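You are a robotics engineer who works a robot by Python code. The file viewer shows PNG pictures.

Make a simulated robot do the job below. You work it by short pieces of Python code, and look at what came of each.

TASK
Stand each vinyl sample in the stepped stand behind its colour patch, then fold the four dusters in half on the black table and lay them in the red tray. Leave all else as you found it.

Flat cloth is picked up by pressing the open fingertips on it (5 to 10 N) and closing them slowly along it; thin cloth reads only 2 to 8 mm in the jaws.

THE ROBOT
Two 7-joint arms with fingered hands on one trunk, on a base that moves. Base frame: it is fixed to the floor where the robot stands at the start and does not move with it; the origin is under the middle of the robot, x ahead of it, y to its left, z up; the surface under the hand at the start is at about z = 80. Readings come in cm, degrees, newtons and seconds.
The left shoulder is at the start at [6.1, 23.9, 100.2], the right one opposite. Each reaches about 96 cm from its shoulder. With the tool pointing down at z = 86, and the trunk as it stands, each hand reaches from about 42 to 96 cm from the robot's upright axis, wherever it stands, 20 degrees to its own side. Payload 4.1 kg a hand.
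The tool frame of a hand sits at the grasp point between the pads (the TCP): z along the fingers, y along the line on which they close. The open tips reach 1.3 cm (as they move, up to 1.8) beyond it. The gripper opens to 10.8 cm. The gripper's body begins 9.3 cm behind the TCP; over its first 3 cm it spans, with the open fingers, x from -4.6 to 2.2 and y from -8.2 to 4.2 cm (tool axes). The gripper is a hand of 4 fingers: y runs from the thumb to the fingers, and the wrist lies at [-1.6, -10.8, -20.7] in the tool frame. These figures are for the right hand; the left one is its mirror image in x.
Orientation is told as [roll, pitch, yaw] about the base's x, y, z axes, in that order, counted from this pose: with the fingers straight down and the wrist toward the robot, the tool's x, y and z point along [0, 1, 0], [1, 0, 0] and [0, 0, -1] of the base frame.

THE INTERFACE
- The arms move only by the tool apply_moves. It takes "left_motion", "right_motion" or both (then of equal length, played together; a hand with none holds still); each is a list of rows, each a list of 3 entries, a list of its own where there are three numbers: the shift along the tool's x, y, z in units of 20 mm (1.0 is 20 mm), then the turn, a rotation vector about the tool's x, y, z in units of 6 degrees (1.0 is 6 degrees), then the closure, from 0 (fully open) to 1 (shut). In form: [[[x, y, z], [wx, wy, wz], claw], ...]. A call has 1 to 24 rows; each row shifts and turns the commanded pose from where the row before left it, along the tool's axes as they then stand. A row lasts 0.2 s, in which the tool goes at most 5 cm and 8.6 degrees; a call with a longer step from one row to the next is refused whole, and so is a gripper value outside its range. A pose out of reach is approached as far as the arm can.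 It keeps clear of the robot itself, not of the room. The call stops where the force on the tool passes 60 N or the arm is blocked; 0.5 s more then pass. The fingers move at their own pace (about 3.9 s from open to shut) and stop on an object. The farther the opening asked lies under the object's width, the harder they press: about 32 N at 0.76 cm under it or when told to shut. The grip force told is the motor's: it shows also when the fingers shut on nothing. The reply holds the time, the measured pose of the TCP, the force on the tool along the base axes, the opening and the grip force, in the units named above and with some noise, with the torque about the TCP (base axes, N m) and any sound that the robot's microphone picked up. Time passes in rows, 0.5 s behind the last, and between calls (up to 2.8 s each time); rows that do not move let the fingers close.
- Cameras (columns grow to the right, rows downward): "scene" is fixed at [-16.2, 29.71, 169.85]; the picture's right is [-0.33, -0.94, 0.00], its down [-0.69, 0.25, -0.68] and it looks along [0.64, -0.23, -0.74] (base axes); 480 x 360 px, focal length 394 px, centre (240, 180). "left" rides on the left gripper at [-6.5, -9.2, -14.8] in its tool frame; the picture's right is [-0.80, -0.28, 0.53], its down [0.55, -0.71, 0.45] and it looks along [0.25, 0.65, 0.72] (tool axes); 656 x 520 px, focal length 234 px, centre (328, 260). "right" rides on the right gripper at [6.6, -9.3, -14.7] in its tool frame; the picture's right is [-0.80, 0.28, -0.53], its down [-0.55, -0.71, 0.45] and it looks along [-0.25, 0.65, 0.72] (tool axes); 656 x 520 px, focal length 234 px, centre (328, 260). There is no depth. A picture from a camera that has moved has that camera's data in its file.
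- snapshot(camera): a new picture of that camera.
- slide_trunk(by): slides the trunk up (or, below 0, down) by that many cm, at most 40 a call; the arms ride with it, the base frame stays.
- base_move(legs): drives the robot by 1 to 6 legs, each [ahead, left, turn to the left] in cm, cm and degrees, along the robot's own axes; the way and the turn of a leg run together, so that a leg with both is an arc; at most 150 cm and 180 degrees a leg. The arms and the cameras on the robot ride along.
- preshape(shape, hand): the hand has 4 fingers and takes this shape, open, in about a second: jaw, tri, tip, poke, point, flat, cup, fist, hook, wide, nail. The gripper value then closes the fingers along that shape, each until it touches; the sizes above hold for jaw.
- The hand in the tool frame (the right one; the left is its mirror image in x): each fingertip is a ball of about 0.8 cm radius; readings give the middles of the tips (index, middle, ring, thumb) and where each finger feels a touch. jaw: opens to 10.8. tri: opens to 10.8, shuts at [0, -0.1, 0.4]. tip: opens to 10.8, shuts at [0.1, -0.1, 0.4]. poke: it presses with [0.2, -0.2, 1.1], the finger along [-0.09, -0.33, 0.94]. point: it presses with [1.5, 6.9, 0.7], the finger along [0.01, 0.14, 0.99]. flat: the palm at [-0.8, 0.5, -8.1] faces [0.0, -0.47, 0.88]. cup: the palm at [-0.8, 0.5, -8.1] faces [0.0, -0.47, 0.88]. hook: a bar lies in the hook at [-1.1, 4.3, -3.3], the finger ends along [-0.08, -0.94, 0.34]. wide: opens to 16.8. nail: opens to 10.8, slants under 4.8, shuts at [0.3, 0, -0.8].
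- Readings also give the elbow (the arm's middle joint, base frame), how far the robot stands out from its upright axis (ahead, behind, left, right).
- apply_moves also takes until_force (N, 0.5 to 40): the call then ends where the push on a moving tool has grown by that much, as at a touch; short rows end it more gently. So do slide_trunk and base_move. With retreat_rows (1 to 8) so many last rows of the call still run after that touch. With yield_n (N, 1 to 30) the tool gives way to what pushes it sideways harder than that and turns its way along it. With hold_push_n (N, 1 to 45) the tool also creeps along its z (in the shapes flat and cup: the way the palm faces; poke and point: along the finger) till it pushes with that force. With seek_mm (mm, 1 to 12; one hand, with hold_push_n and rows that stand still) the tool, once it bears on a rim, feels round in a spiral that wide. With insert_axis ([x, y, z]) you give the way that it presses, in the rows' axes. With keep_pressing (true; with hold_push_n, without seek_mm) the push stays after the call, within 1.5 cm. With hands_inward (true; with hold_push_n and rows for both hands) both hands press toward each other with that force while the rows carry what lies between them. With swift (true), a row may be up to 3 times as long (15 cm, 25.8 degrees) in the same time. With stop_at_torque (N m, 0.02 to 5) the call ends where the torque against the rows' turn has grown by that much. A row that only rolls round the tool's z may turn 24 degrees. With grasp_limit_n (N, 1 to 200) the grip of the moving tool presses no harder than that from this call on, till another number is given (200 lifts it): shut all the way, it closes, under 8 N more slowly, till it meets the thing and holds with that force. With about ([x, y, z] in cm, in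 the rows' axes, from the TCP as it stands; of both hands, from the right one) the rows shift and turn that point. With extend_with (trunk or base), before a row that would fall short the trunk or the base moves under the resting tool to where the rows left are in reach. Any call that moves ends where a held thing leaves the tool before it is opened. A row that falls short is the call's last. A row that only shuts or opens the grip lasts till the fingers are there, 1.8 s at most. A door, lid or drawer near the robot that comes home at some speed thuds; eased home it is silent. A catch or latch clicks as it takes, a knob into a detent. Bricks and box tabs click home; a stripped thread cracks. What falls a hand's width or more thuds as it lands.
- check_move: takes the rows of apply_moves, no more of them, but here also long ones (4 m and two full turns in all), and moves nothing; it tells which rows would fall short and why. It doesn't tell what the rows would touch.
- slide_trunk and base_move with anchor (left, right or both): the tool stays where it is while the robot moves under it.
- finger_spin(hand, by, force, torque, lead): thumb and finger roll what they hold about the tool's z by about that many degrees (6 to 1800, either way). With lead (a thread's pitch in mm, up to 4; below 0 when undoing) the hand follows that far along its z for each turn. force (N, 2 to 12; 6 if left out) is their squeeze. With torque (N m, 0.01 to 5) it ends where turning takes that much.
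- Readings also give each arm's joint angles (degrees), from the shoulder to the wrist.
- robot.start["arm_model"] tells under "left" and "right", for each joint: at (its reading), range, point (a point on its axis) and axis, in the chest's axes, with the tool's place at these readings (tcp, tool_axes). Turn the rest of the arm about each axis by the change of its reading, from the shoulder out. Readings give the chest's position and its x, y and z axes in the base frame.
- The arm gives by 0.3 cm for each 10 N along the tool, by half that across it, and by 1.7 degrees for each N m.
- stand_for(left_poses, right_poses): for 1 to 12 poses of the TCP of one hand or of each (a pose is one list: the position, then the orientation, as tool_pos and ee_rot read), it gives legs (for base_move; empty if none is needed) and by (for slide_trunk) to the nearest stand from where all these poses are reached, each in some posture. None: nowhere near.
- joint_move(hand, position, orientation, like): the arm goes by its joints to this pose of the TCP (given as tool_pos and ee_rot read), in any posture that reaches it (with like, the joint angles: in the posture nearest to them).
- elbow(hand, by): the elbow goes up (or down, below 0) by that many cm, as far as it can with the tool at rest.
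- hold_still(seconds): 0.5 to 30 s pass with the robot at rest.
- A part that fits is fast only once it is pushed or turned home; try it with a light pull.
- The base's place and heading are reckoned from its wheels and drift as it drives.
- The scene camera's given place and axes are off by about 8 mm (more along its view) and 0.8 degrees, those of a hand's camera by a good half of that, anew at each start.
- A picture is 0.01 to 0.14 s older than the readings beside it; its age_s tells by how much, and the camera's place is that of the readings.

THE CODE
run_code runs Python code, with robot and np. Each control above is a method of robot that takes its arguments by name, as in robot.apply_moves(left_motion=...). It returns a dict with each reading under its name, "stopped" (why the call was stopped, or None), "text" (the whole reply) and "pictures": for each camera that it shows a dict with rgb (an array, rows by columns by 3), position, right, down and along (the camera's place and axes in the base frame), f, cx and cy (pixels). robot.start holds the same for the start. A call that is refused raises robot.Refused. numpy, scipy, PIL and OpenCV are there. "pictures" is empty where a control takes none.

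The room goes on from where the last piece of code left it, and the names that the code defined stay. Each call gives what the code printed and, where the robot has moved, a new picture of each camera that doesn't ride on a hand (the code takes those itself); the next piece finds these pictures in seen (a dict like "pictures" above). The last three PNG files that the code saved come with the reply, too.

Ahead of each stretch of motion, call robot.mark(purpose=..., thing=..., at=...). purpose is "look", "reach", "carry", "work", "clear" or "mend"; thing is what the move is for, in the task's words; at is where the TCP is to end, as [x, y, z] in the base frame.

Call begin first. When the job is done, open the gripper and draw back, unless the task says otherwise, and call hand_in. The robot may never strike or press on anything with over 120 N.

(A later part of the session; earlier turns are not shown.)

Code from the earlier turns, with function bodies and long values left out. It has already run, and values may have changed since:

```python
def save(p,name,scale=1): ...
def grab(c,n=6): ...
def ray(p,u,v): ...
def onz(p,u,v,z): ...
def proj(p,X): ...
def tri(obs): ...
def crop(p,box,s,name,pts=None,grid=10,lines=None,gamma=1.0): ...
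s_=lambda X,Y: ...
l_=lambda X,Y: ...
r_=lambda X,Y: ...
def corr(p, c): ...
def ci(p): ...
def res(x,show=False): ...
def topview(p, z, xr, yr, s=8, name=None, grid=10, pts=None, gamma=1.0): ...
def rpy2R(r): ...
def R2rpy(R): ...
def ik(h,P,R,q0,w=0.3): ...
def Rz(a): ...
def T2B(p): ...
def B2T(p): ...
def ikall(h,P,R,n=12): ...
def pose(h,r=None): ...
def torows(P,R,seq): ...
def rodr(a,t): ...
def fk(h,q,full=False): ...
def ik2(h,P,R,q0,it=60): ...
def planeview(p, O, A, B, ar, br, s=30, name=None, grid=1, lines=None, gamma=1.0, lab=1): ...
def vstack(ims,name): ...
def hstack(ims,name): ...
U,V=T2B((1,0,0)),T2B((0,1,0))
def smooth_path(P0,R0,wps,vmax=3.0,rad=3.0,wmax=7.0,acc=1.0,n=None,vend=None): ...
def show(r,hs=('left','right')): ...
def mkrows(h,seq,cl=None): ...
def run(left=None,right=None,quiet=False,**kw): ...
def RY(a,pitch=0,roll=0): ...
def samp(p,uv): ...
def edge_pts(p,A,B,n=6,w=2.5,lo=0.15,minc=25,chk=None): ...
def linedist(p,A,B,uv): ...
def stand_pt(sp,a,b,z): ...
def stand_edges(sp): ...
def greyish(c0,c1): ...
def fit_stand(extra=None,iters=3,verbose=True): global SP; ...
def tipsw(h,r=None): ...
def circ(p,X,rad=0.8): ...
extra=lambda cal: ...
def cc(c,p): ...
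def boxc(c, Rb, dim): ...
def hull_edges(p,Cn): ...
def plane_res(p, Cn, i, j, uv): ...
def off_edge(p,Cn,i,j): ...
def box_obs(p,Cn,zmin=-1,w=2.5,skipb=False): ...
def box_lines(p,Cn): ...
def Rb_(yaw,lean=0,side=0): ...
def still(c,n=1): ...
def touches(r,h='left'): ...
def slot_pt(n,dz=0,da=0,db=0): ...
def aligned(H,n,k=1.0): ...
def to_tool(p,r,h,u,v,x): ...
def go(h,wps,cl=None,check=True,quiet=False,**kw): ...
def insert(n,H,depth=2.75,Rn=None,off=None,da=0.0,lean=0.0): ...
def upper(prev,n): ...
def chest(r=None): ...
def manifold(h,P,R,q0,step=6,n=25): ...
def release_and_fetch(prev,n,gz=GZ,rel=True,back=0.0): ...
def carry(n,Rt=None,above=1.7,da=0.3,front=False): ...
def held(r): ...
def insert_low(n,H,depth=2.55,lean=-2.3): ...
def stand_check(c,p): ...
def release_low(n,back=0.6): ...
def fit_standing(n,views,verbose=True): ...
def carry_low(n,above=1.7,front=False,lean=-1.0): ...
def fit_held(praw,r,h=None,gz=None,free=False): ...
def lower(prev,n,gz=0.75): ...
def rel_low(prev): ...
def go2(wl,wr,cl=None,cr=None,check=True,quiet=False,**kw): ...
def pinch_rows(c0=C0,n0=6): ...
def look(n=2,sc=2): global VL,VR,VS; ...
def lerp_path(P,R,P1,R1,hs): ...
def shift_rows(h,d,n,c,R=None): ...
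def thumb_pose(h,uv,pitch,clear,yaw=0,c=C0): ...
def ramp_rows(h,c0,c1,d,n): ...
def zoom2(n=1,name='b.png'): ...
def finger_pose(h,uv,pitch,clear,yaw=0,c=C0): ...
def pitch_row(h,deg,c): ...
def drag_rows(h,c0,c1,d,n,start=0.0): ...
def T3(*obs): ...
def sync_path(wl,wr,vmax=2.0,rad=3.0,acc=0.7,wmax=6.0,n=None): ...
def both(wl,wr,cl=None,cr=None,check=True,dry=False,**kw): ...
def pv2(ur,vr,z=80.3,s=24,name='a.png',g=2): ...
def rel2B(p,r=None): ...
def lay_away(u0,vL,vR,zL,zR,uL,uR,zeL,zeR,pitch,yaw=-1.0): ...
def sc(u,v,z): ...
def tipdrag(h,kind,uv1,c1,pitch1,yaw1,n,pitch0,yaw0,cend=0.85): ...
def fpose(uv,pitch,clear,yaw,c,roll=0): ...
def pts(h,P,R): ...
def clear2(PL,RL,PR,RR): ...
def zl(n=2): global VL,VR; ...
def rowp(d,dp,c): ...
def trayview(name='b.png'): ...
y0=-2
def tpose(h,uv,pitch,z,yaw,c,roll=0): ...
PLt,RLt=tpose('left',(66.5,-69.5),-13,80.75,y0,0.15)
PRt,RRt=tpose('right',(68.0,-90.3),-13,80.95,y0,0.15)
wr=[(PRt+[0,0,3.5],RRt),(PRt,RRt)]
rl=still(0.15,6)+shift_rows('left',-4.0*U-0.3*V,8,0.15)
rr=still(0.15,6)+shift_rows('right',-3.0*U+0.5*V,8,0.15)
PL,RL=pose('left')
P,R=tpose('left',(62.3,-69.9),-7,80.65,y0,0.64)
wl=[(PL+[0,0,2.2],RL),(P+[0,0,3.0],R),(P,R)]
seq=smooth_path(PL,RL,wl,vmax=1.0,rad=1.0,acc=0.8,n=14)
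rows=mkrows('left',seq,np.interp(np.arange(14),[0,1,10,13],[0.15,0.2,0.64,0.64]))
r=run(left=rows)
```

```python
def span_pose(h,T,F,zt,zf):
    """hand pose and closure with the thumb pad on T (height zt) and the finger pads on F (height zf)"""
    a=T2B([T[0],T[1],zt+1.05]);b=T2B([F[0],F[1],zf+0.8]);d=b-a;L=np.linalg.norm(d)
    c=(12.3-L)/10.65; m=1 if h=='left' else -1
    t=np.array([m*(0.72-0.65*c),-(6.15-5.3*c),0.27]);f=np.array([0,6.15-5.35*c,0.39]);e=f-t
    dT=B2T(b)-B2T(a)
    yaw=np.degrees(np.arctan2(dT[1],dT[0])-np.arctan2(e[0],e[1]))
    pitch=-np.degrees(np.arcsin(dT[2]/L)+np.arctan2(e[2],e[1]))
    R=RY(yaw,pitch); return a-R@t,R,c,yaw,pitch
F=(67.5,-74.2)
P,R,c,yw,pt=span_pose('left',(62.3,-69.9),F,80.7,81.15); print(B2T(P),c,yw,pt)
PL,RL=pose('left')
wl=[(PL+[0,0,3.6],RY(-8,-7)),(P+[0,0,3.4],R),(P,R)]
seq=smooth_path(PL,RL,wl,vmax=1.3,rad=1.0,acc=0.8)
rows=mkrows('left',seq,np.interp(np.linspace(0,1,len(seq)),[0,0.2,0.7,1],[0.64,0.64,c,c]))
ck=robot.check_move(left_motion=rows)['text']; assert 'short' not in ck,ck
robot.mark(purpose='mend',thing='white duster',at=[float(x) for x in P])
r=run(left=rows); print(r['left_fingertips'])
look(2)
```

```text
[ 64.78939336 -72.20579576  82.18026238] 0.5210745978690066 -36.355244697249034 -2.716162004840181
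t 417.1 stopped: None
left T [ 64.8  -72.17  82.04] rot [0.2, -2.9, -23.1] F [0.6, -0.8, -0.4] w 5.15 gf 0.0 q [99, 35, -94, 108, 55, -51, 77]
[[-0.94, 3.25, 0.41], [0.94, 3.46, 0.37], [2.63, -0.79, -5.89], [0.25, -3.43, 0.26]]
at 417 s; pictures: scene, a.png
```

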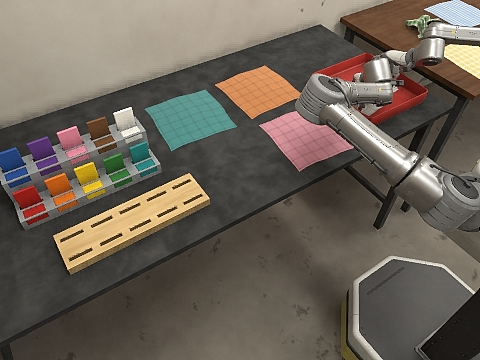

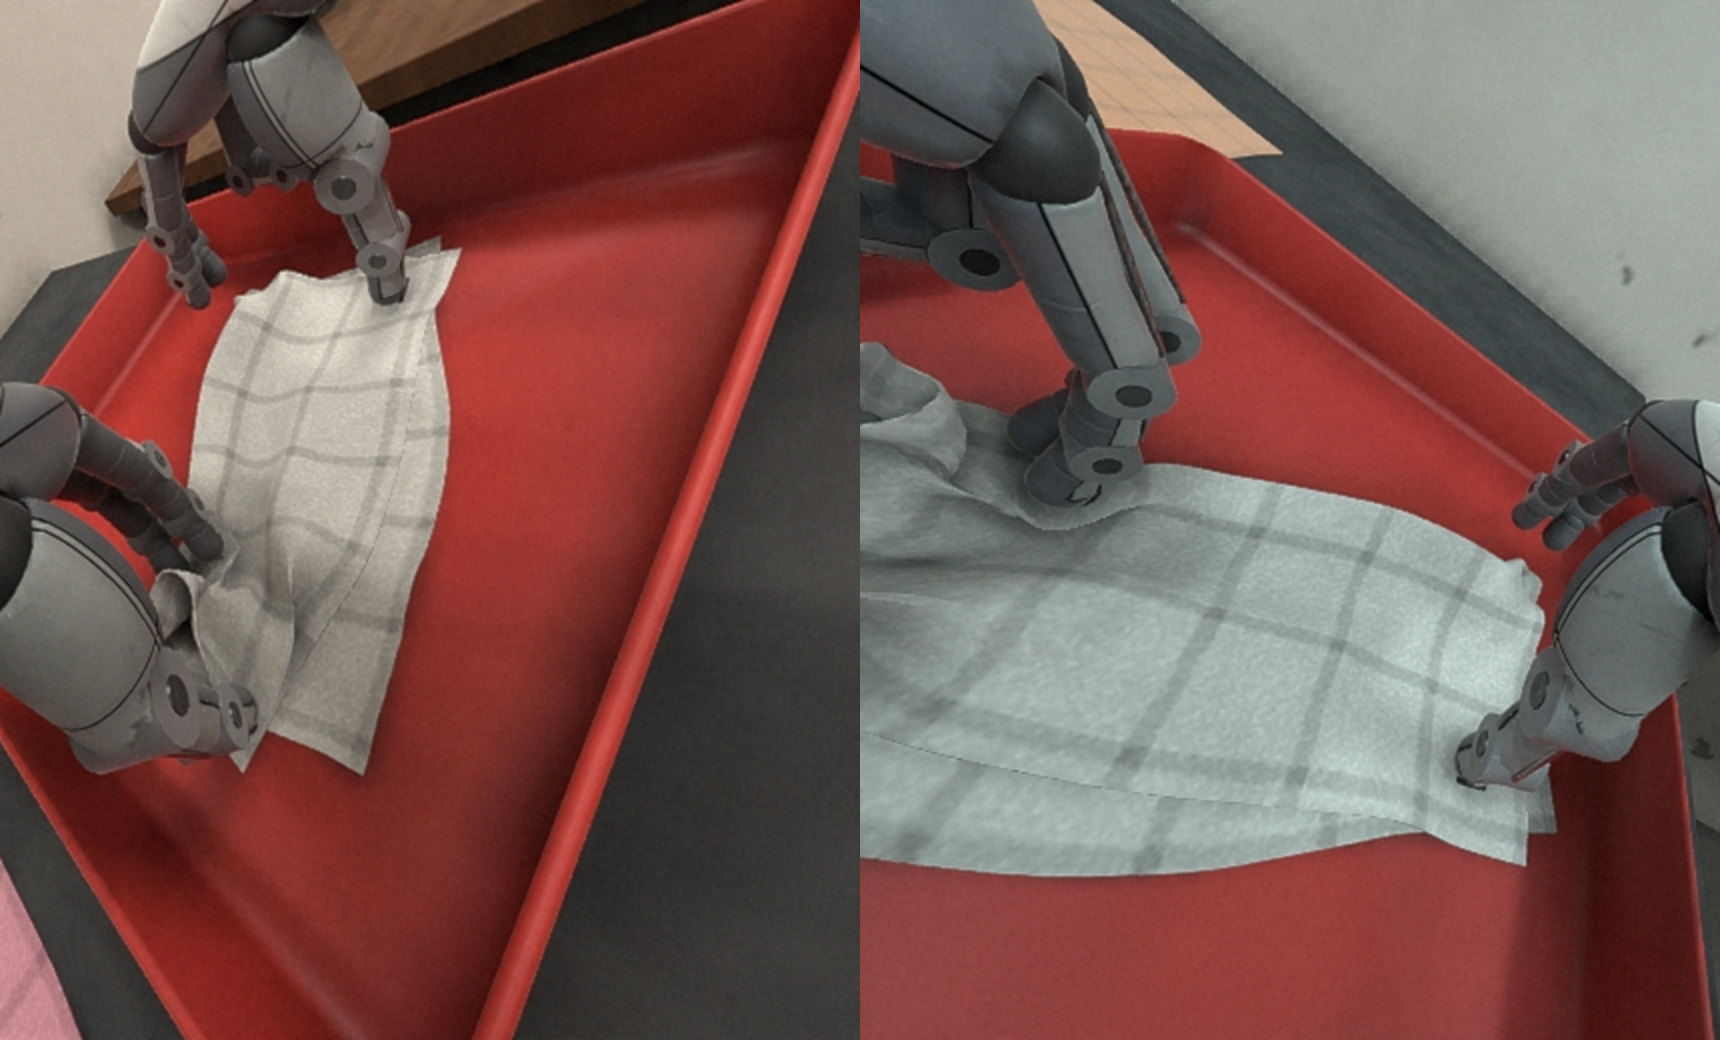

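```python
P0,R0_,c0,_,_=span_pose('left',(62.3,-69.9),F,80.7,81.15)
seq=[span_pose('left',(62.3-3.2*k,-69.9-0.2*k),F,80.7,81.15) for k in np.linspace(0,1,9)[1:]]
rows=still(c0,6)+torows(P0,R0_,[(s[0],s[1],s[2]) for s in seq])+still(seq[-1][2],1)
robot.mark(purpose='mend',thing='white duster',at=[float(x) for x in seq[-1][0]])
r=run(left=rows,hold_push_n=10); print(r['left_fingertips'])
look(3); pv2((52,78),(-98,-62),z=80.7,name='b.png')
```

```text
t 420.7 stopped: None
left T [ 63.13 -72.38  81.84] rot [0.0, -1.1, -9.4] F [-1.9, 1.4, 12.6] w 6.7 gf 9.8 q [99, 32, -93, 110, 55, -64, 91]
[[-0.85, 3.66, 0.33], [0.86, 3.78, 0.3], [2.71, -0.73, -6.19], [0.4, -4.17, 0.26]]
at 421 s; pictures: scene, a.png, b.png
```

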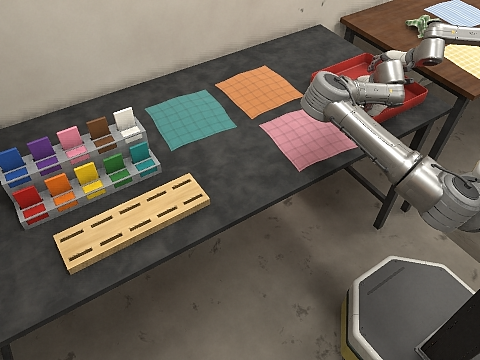

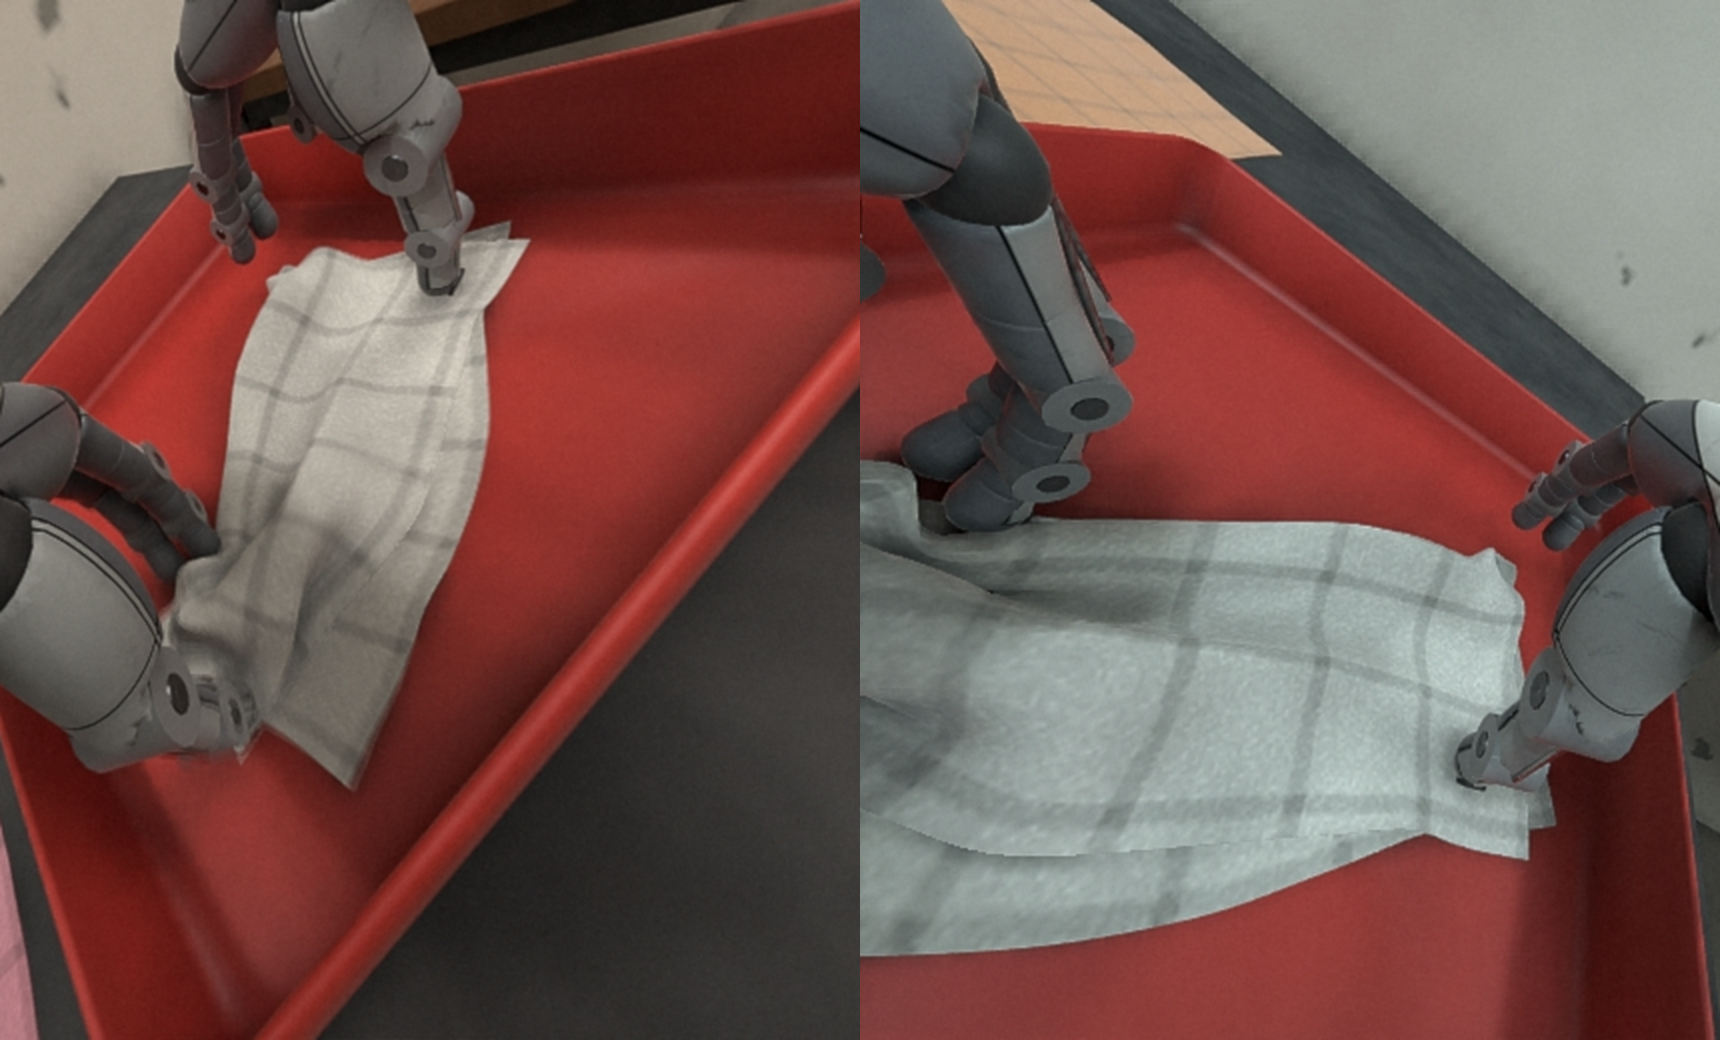

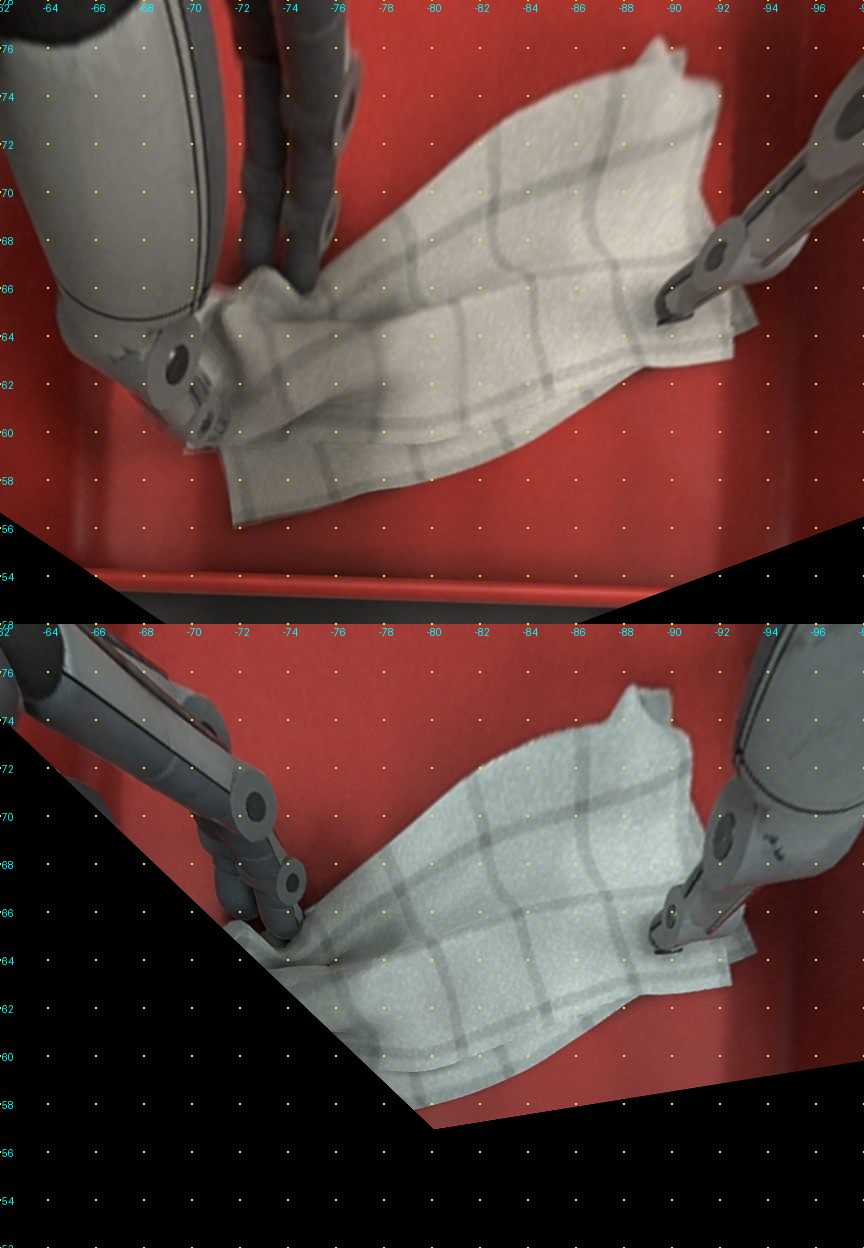

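```python
look(3); pv2((52,78),(-98,-62),z=80.7,name='b.png')
```

```text
at 421 s; pictures: a.png, b.png
```

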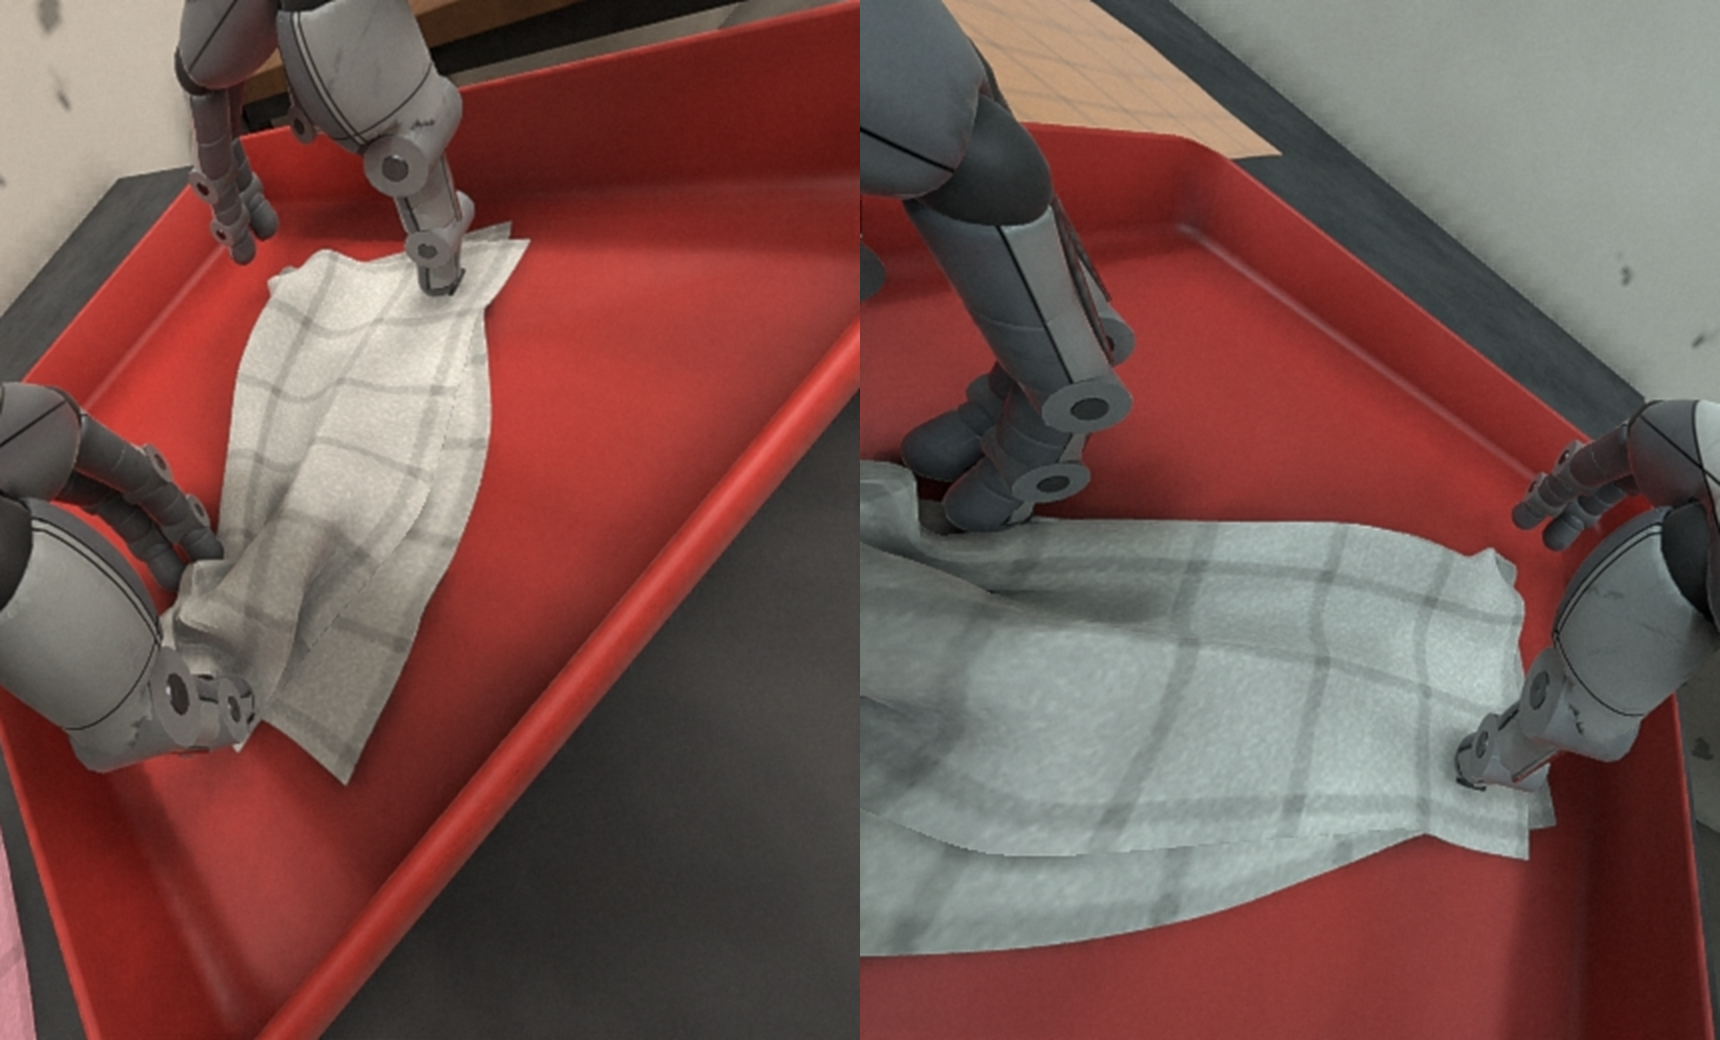

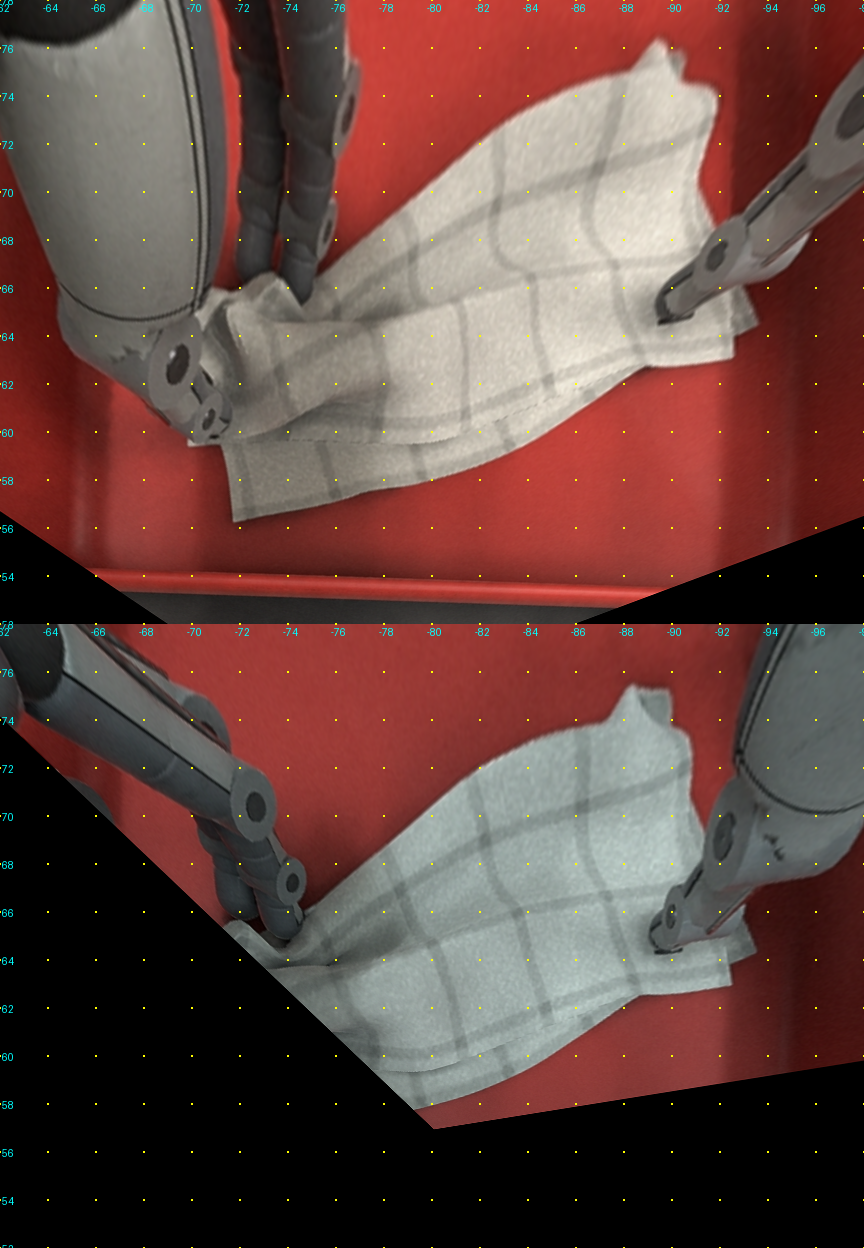

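```python
R=pose('left')[1]
rows=[[list(map(float,R.T@np.array(0.06*V+[0,0,0.015])/2)),[0,0,0],0.0] for _ in range(9)]+[[list(map(float,R.T@np.array([0,0,dz])/2)),[0,0,0],0.0] for dz in (0.8,1.2,1.2,0.8)]
robot.mark(purpose='mend',thing='white duster',at=[float(x) for x in pose('left')[0]+[0,0,4]])
r=run(left=rows); print(r['left_fingertips'])
look(3); pv2((52,78),(-98,-62),z=80.7,name='b.png')
```

```text
t 427.2 stopped: None
left T [ 63.3  -71.85  85.31] rot [-0.1, -1.9, -9.4] F [-0.3, 1.3, -0.4] w 10.72 gf 0.1 q [102, 34, -91, 111, 58, -64, 89]
[[-1.04, 6.11, 0.37], [0.87, 6.14, 0.4], [2.72, -0.8, -6.01], [0.68, -6.12, 0.2]]
at 427 s; pictures: scene, a.png, b.png
```

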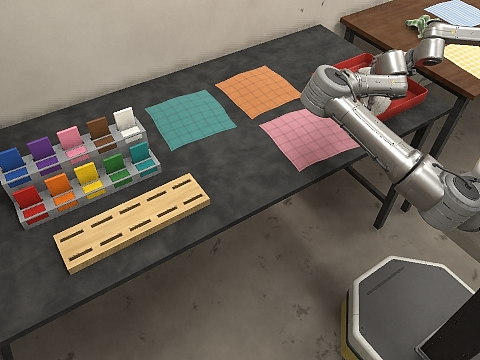

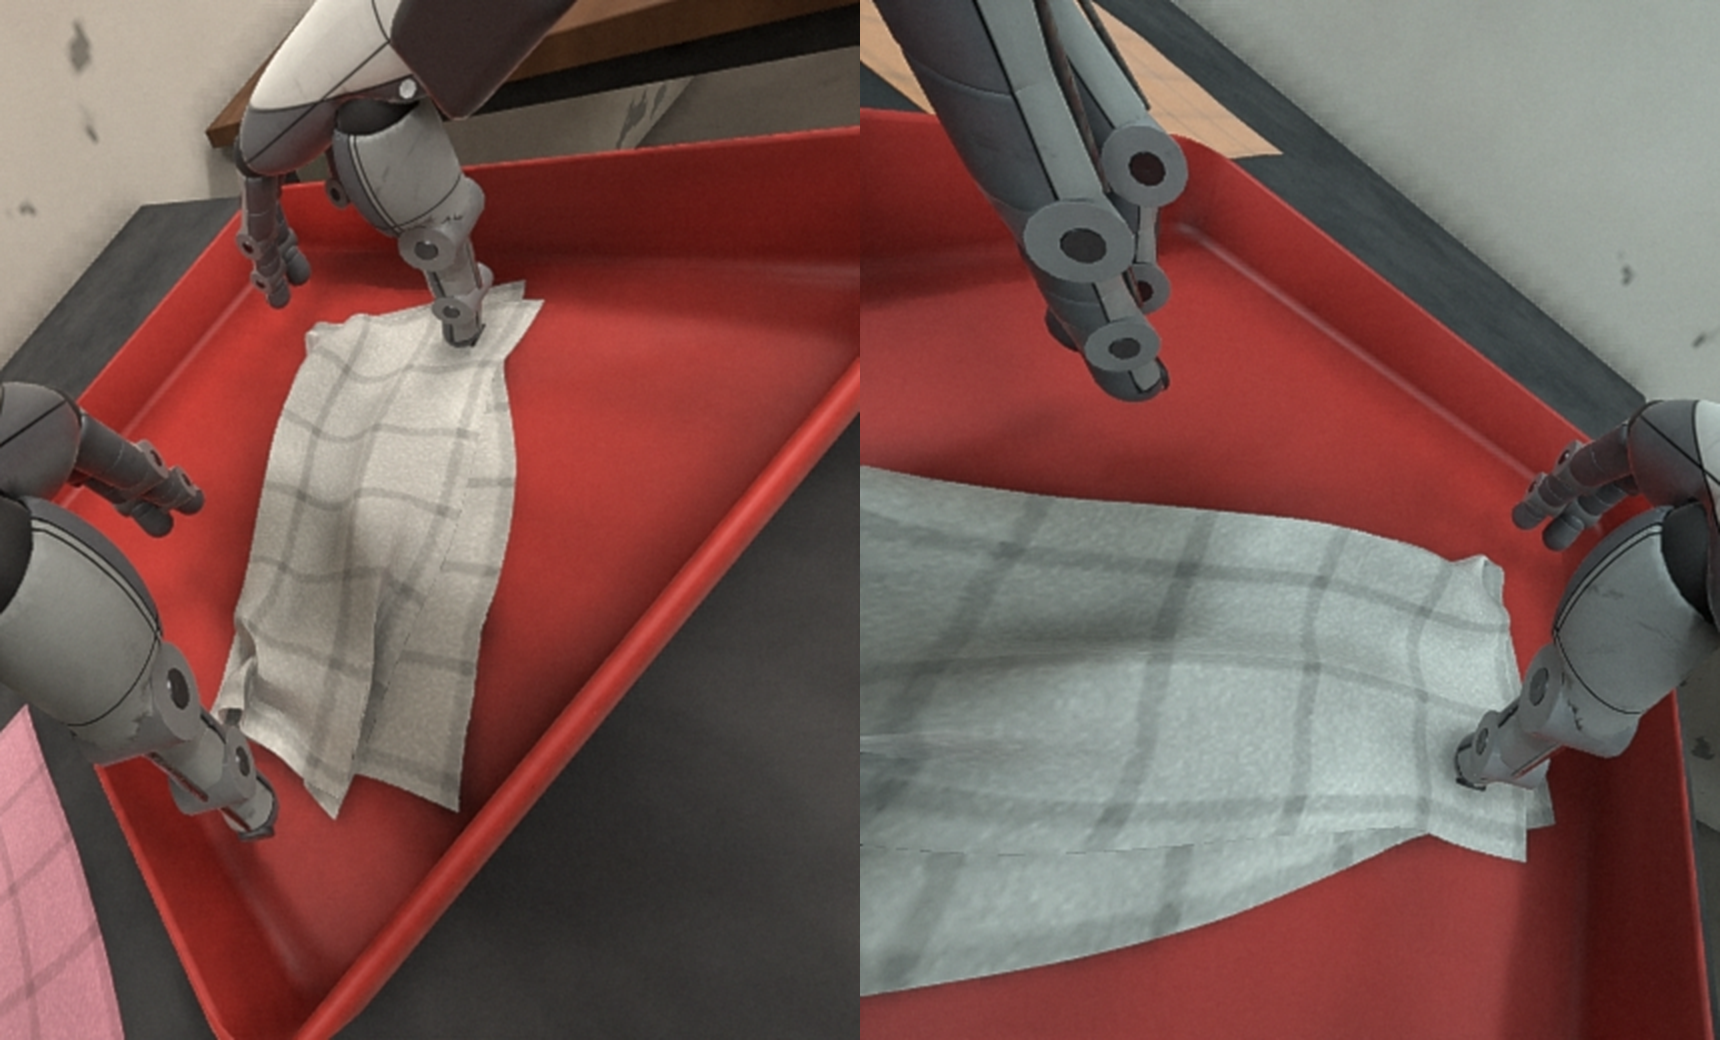

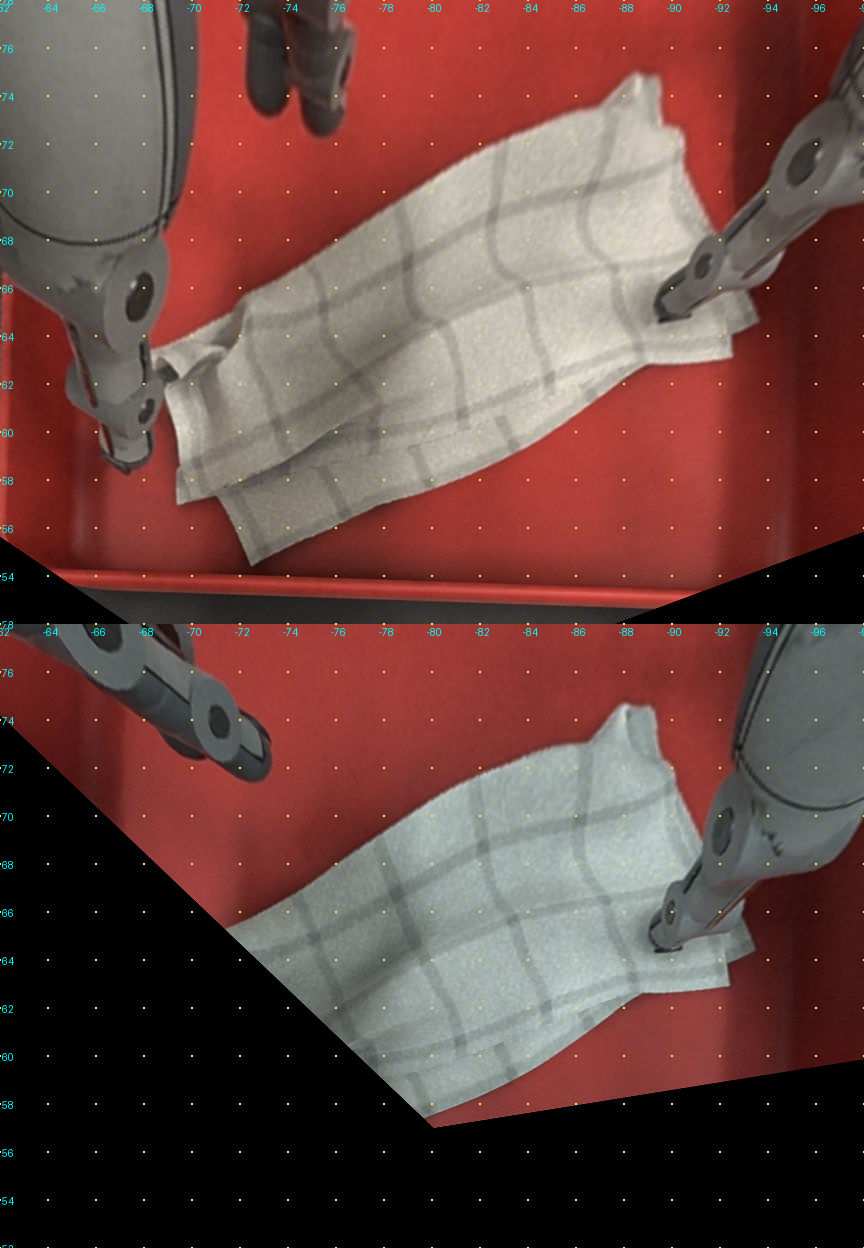

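```python
rr=still(0.15,1)+shift_rows('right',-6.0*U+0.3*V,11,0.15)
robot.mark(purpose='mend',thing='white duster',at=[float(x) for x in pose('right')[0]-6*U])
r=run(right=rr,hold_push_n=5)
look(3); pv2((52,78),(-98,-62),z=80.7,name='b.png')
```

```text
t 430.0 stopped: None
right T [ 64.42 -89.02  82.82] rot [-0.1, -12.6, 11.5] F [0.9, 1.0, 8.0] w 9.11 gf 0.0 q [74, 79, -67, 116, -127, 61, -114]
at 430 s; pictures: scene, a.png, b.png
```

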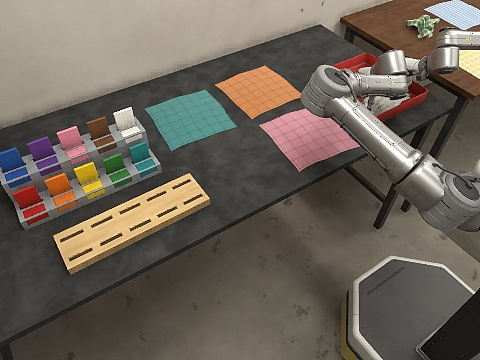

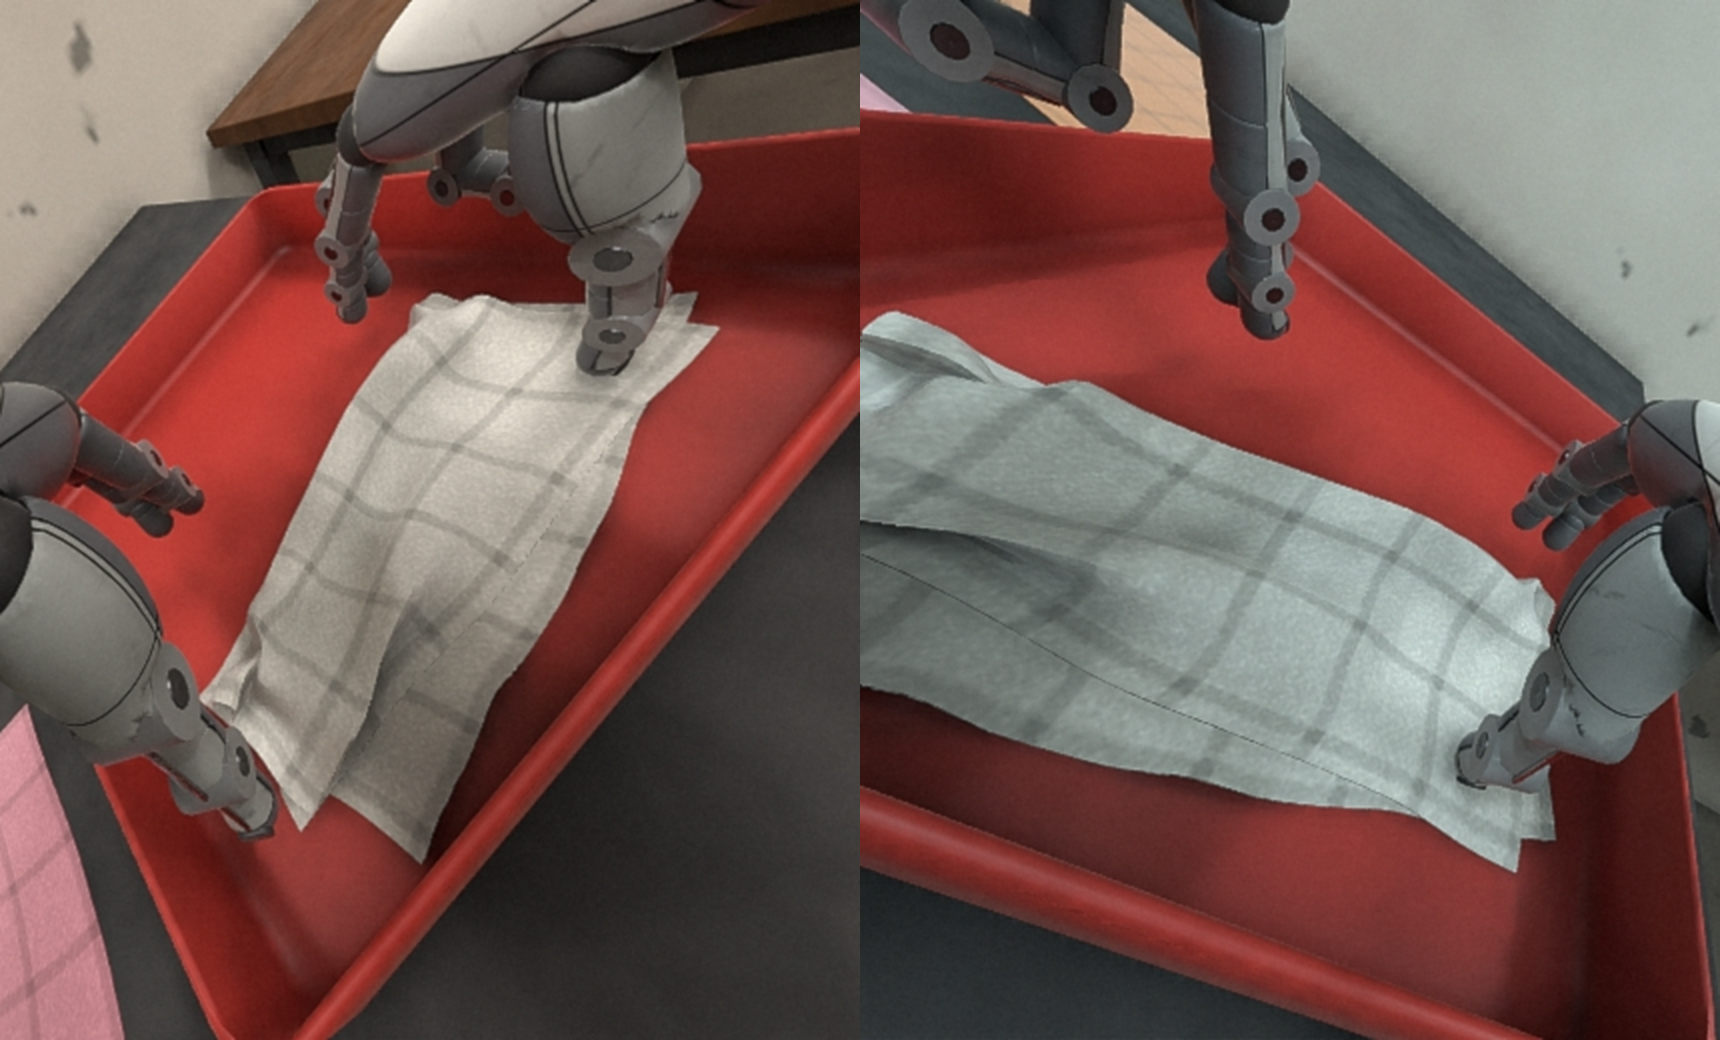

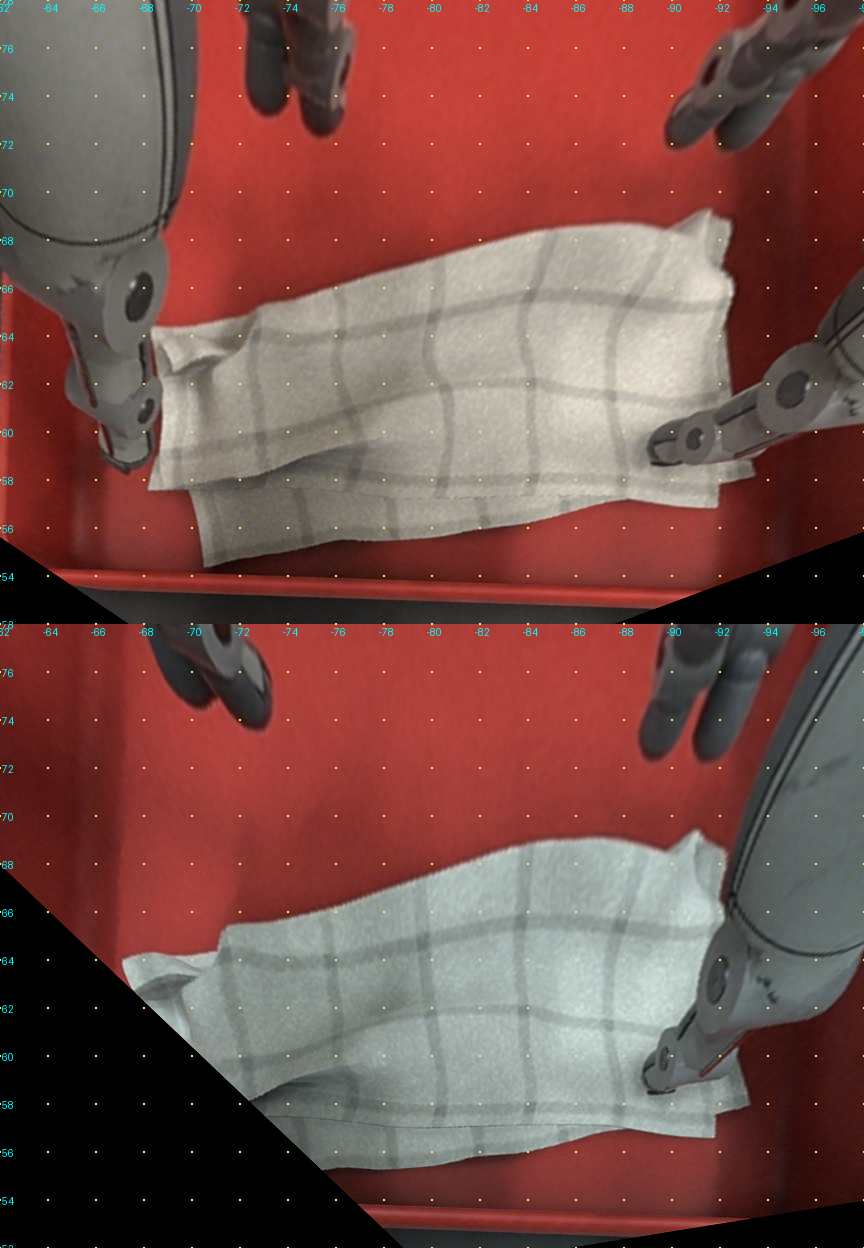

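```python
PL,RL=pose('left');PR,RR=pose('right')
wl=[(PL+[0,0,6]+1.0*V,RY(-15,0)),(T2B([64.5,-45,93]),RY(-6,3)),(T2B([64.5,-35.8,88]),RY(-5,5))]
wr=[(PR+[0,0,8.5]+0.7*U,RY(-2,-8)),(T2B([62.5,-66,93]),RY(-4,1)),(T2B([62.4,-56.6,88]),RY(-5,5))]
a,b=sync_path(wl,wr,vmax=3.2,acc=0.9,rad=4); print(len(a),min(clear2(*x,*y) for x,y in zip(a,b)))
print([np.round(B2T(x[0]),1).tolist() for x in b])
robot.mark(purpose='reach',thing='pink duster',at=[float(x) for x in wl[-1][0]])
r=both(wl,wr,([0,0.15,0.8,1],[0,0.0,0.62,0.62]),([0,0.15,0.8,1],[0.15,0.15,0.62,0.62]),vmax=3.2,acc=0.9,rad=4)
print(r['left_elbow'],r['right_elbow'])
look(3); pv2((46,80),(-64,-28),z=80.2,s=20,name='b.png',g=1)
```

```text
18 (1.9, 'cam', 'cam')
[[64.5, -89.0, 83.4], [64.6, -89.0, 84.9], [64.8, -89.0, 87.1], [64.9, -88.4, 90.1], [64.8, -86.0, 91.5], [64.5, -83.4, 91.7], [64.2, -80.7, 91.9], [63.9, -78.0, 92.1], [63.6, -75.3, 92.3], [63.3, -72.6, 92.5], [62.9, -69.9, 92.7], [62.7, -67.2, 92.7], [62.5, -64.4, 92.0], [62.5, -61.7, 90.7], [62.4, -59.5, 89.5], [62.4, -57.9, 88.7], [62.4, -57.0, 88.2], [62.4, -56.6, 88.0]]
t 434.8 stopped: None
left T [ 64.48 -35.85  88.12] rot [0.1, 5.0, 8.1] F [0.2, 3.6, -1.3] w 4.16 gf 0.1 q [97, 78, -92, 125, 72, -62, 70]
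right T [ 62.54 -56.6   87.47] rot [0.0, 4.6, 8.3] F [0.0, -0.7, -1.7] w 4.06 gf 0.1 q [96, 33, -69, 91, -112, 90, -100]
[33.8, -0.0, 113.9] [67.1, -77.0, 109.1]
at 435 s; pictures: scene, a.png, b.png
```

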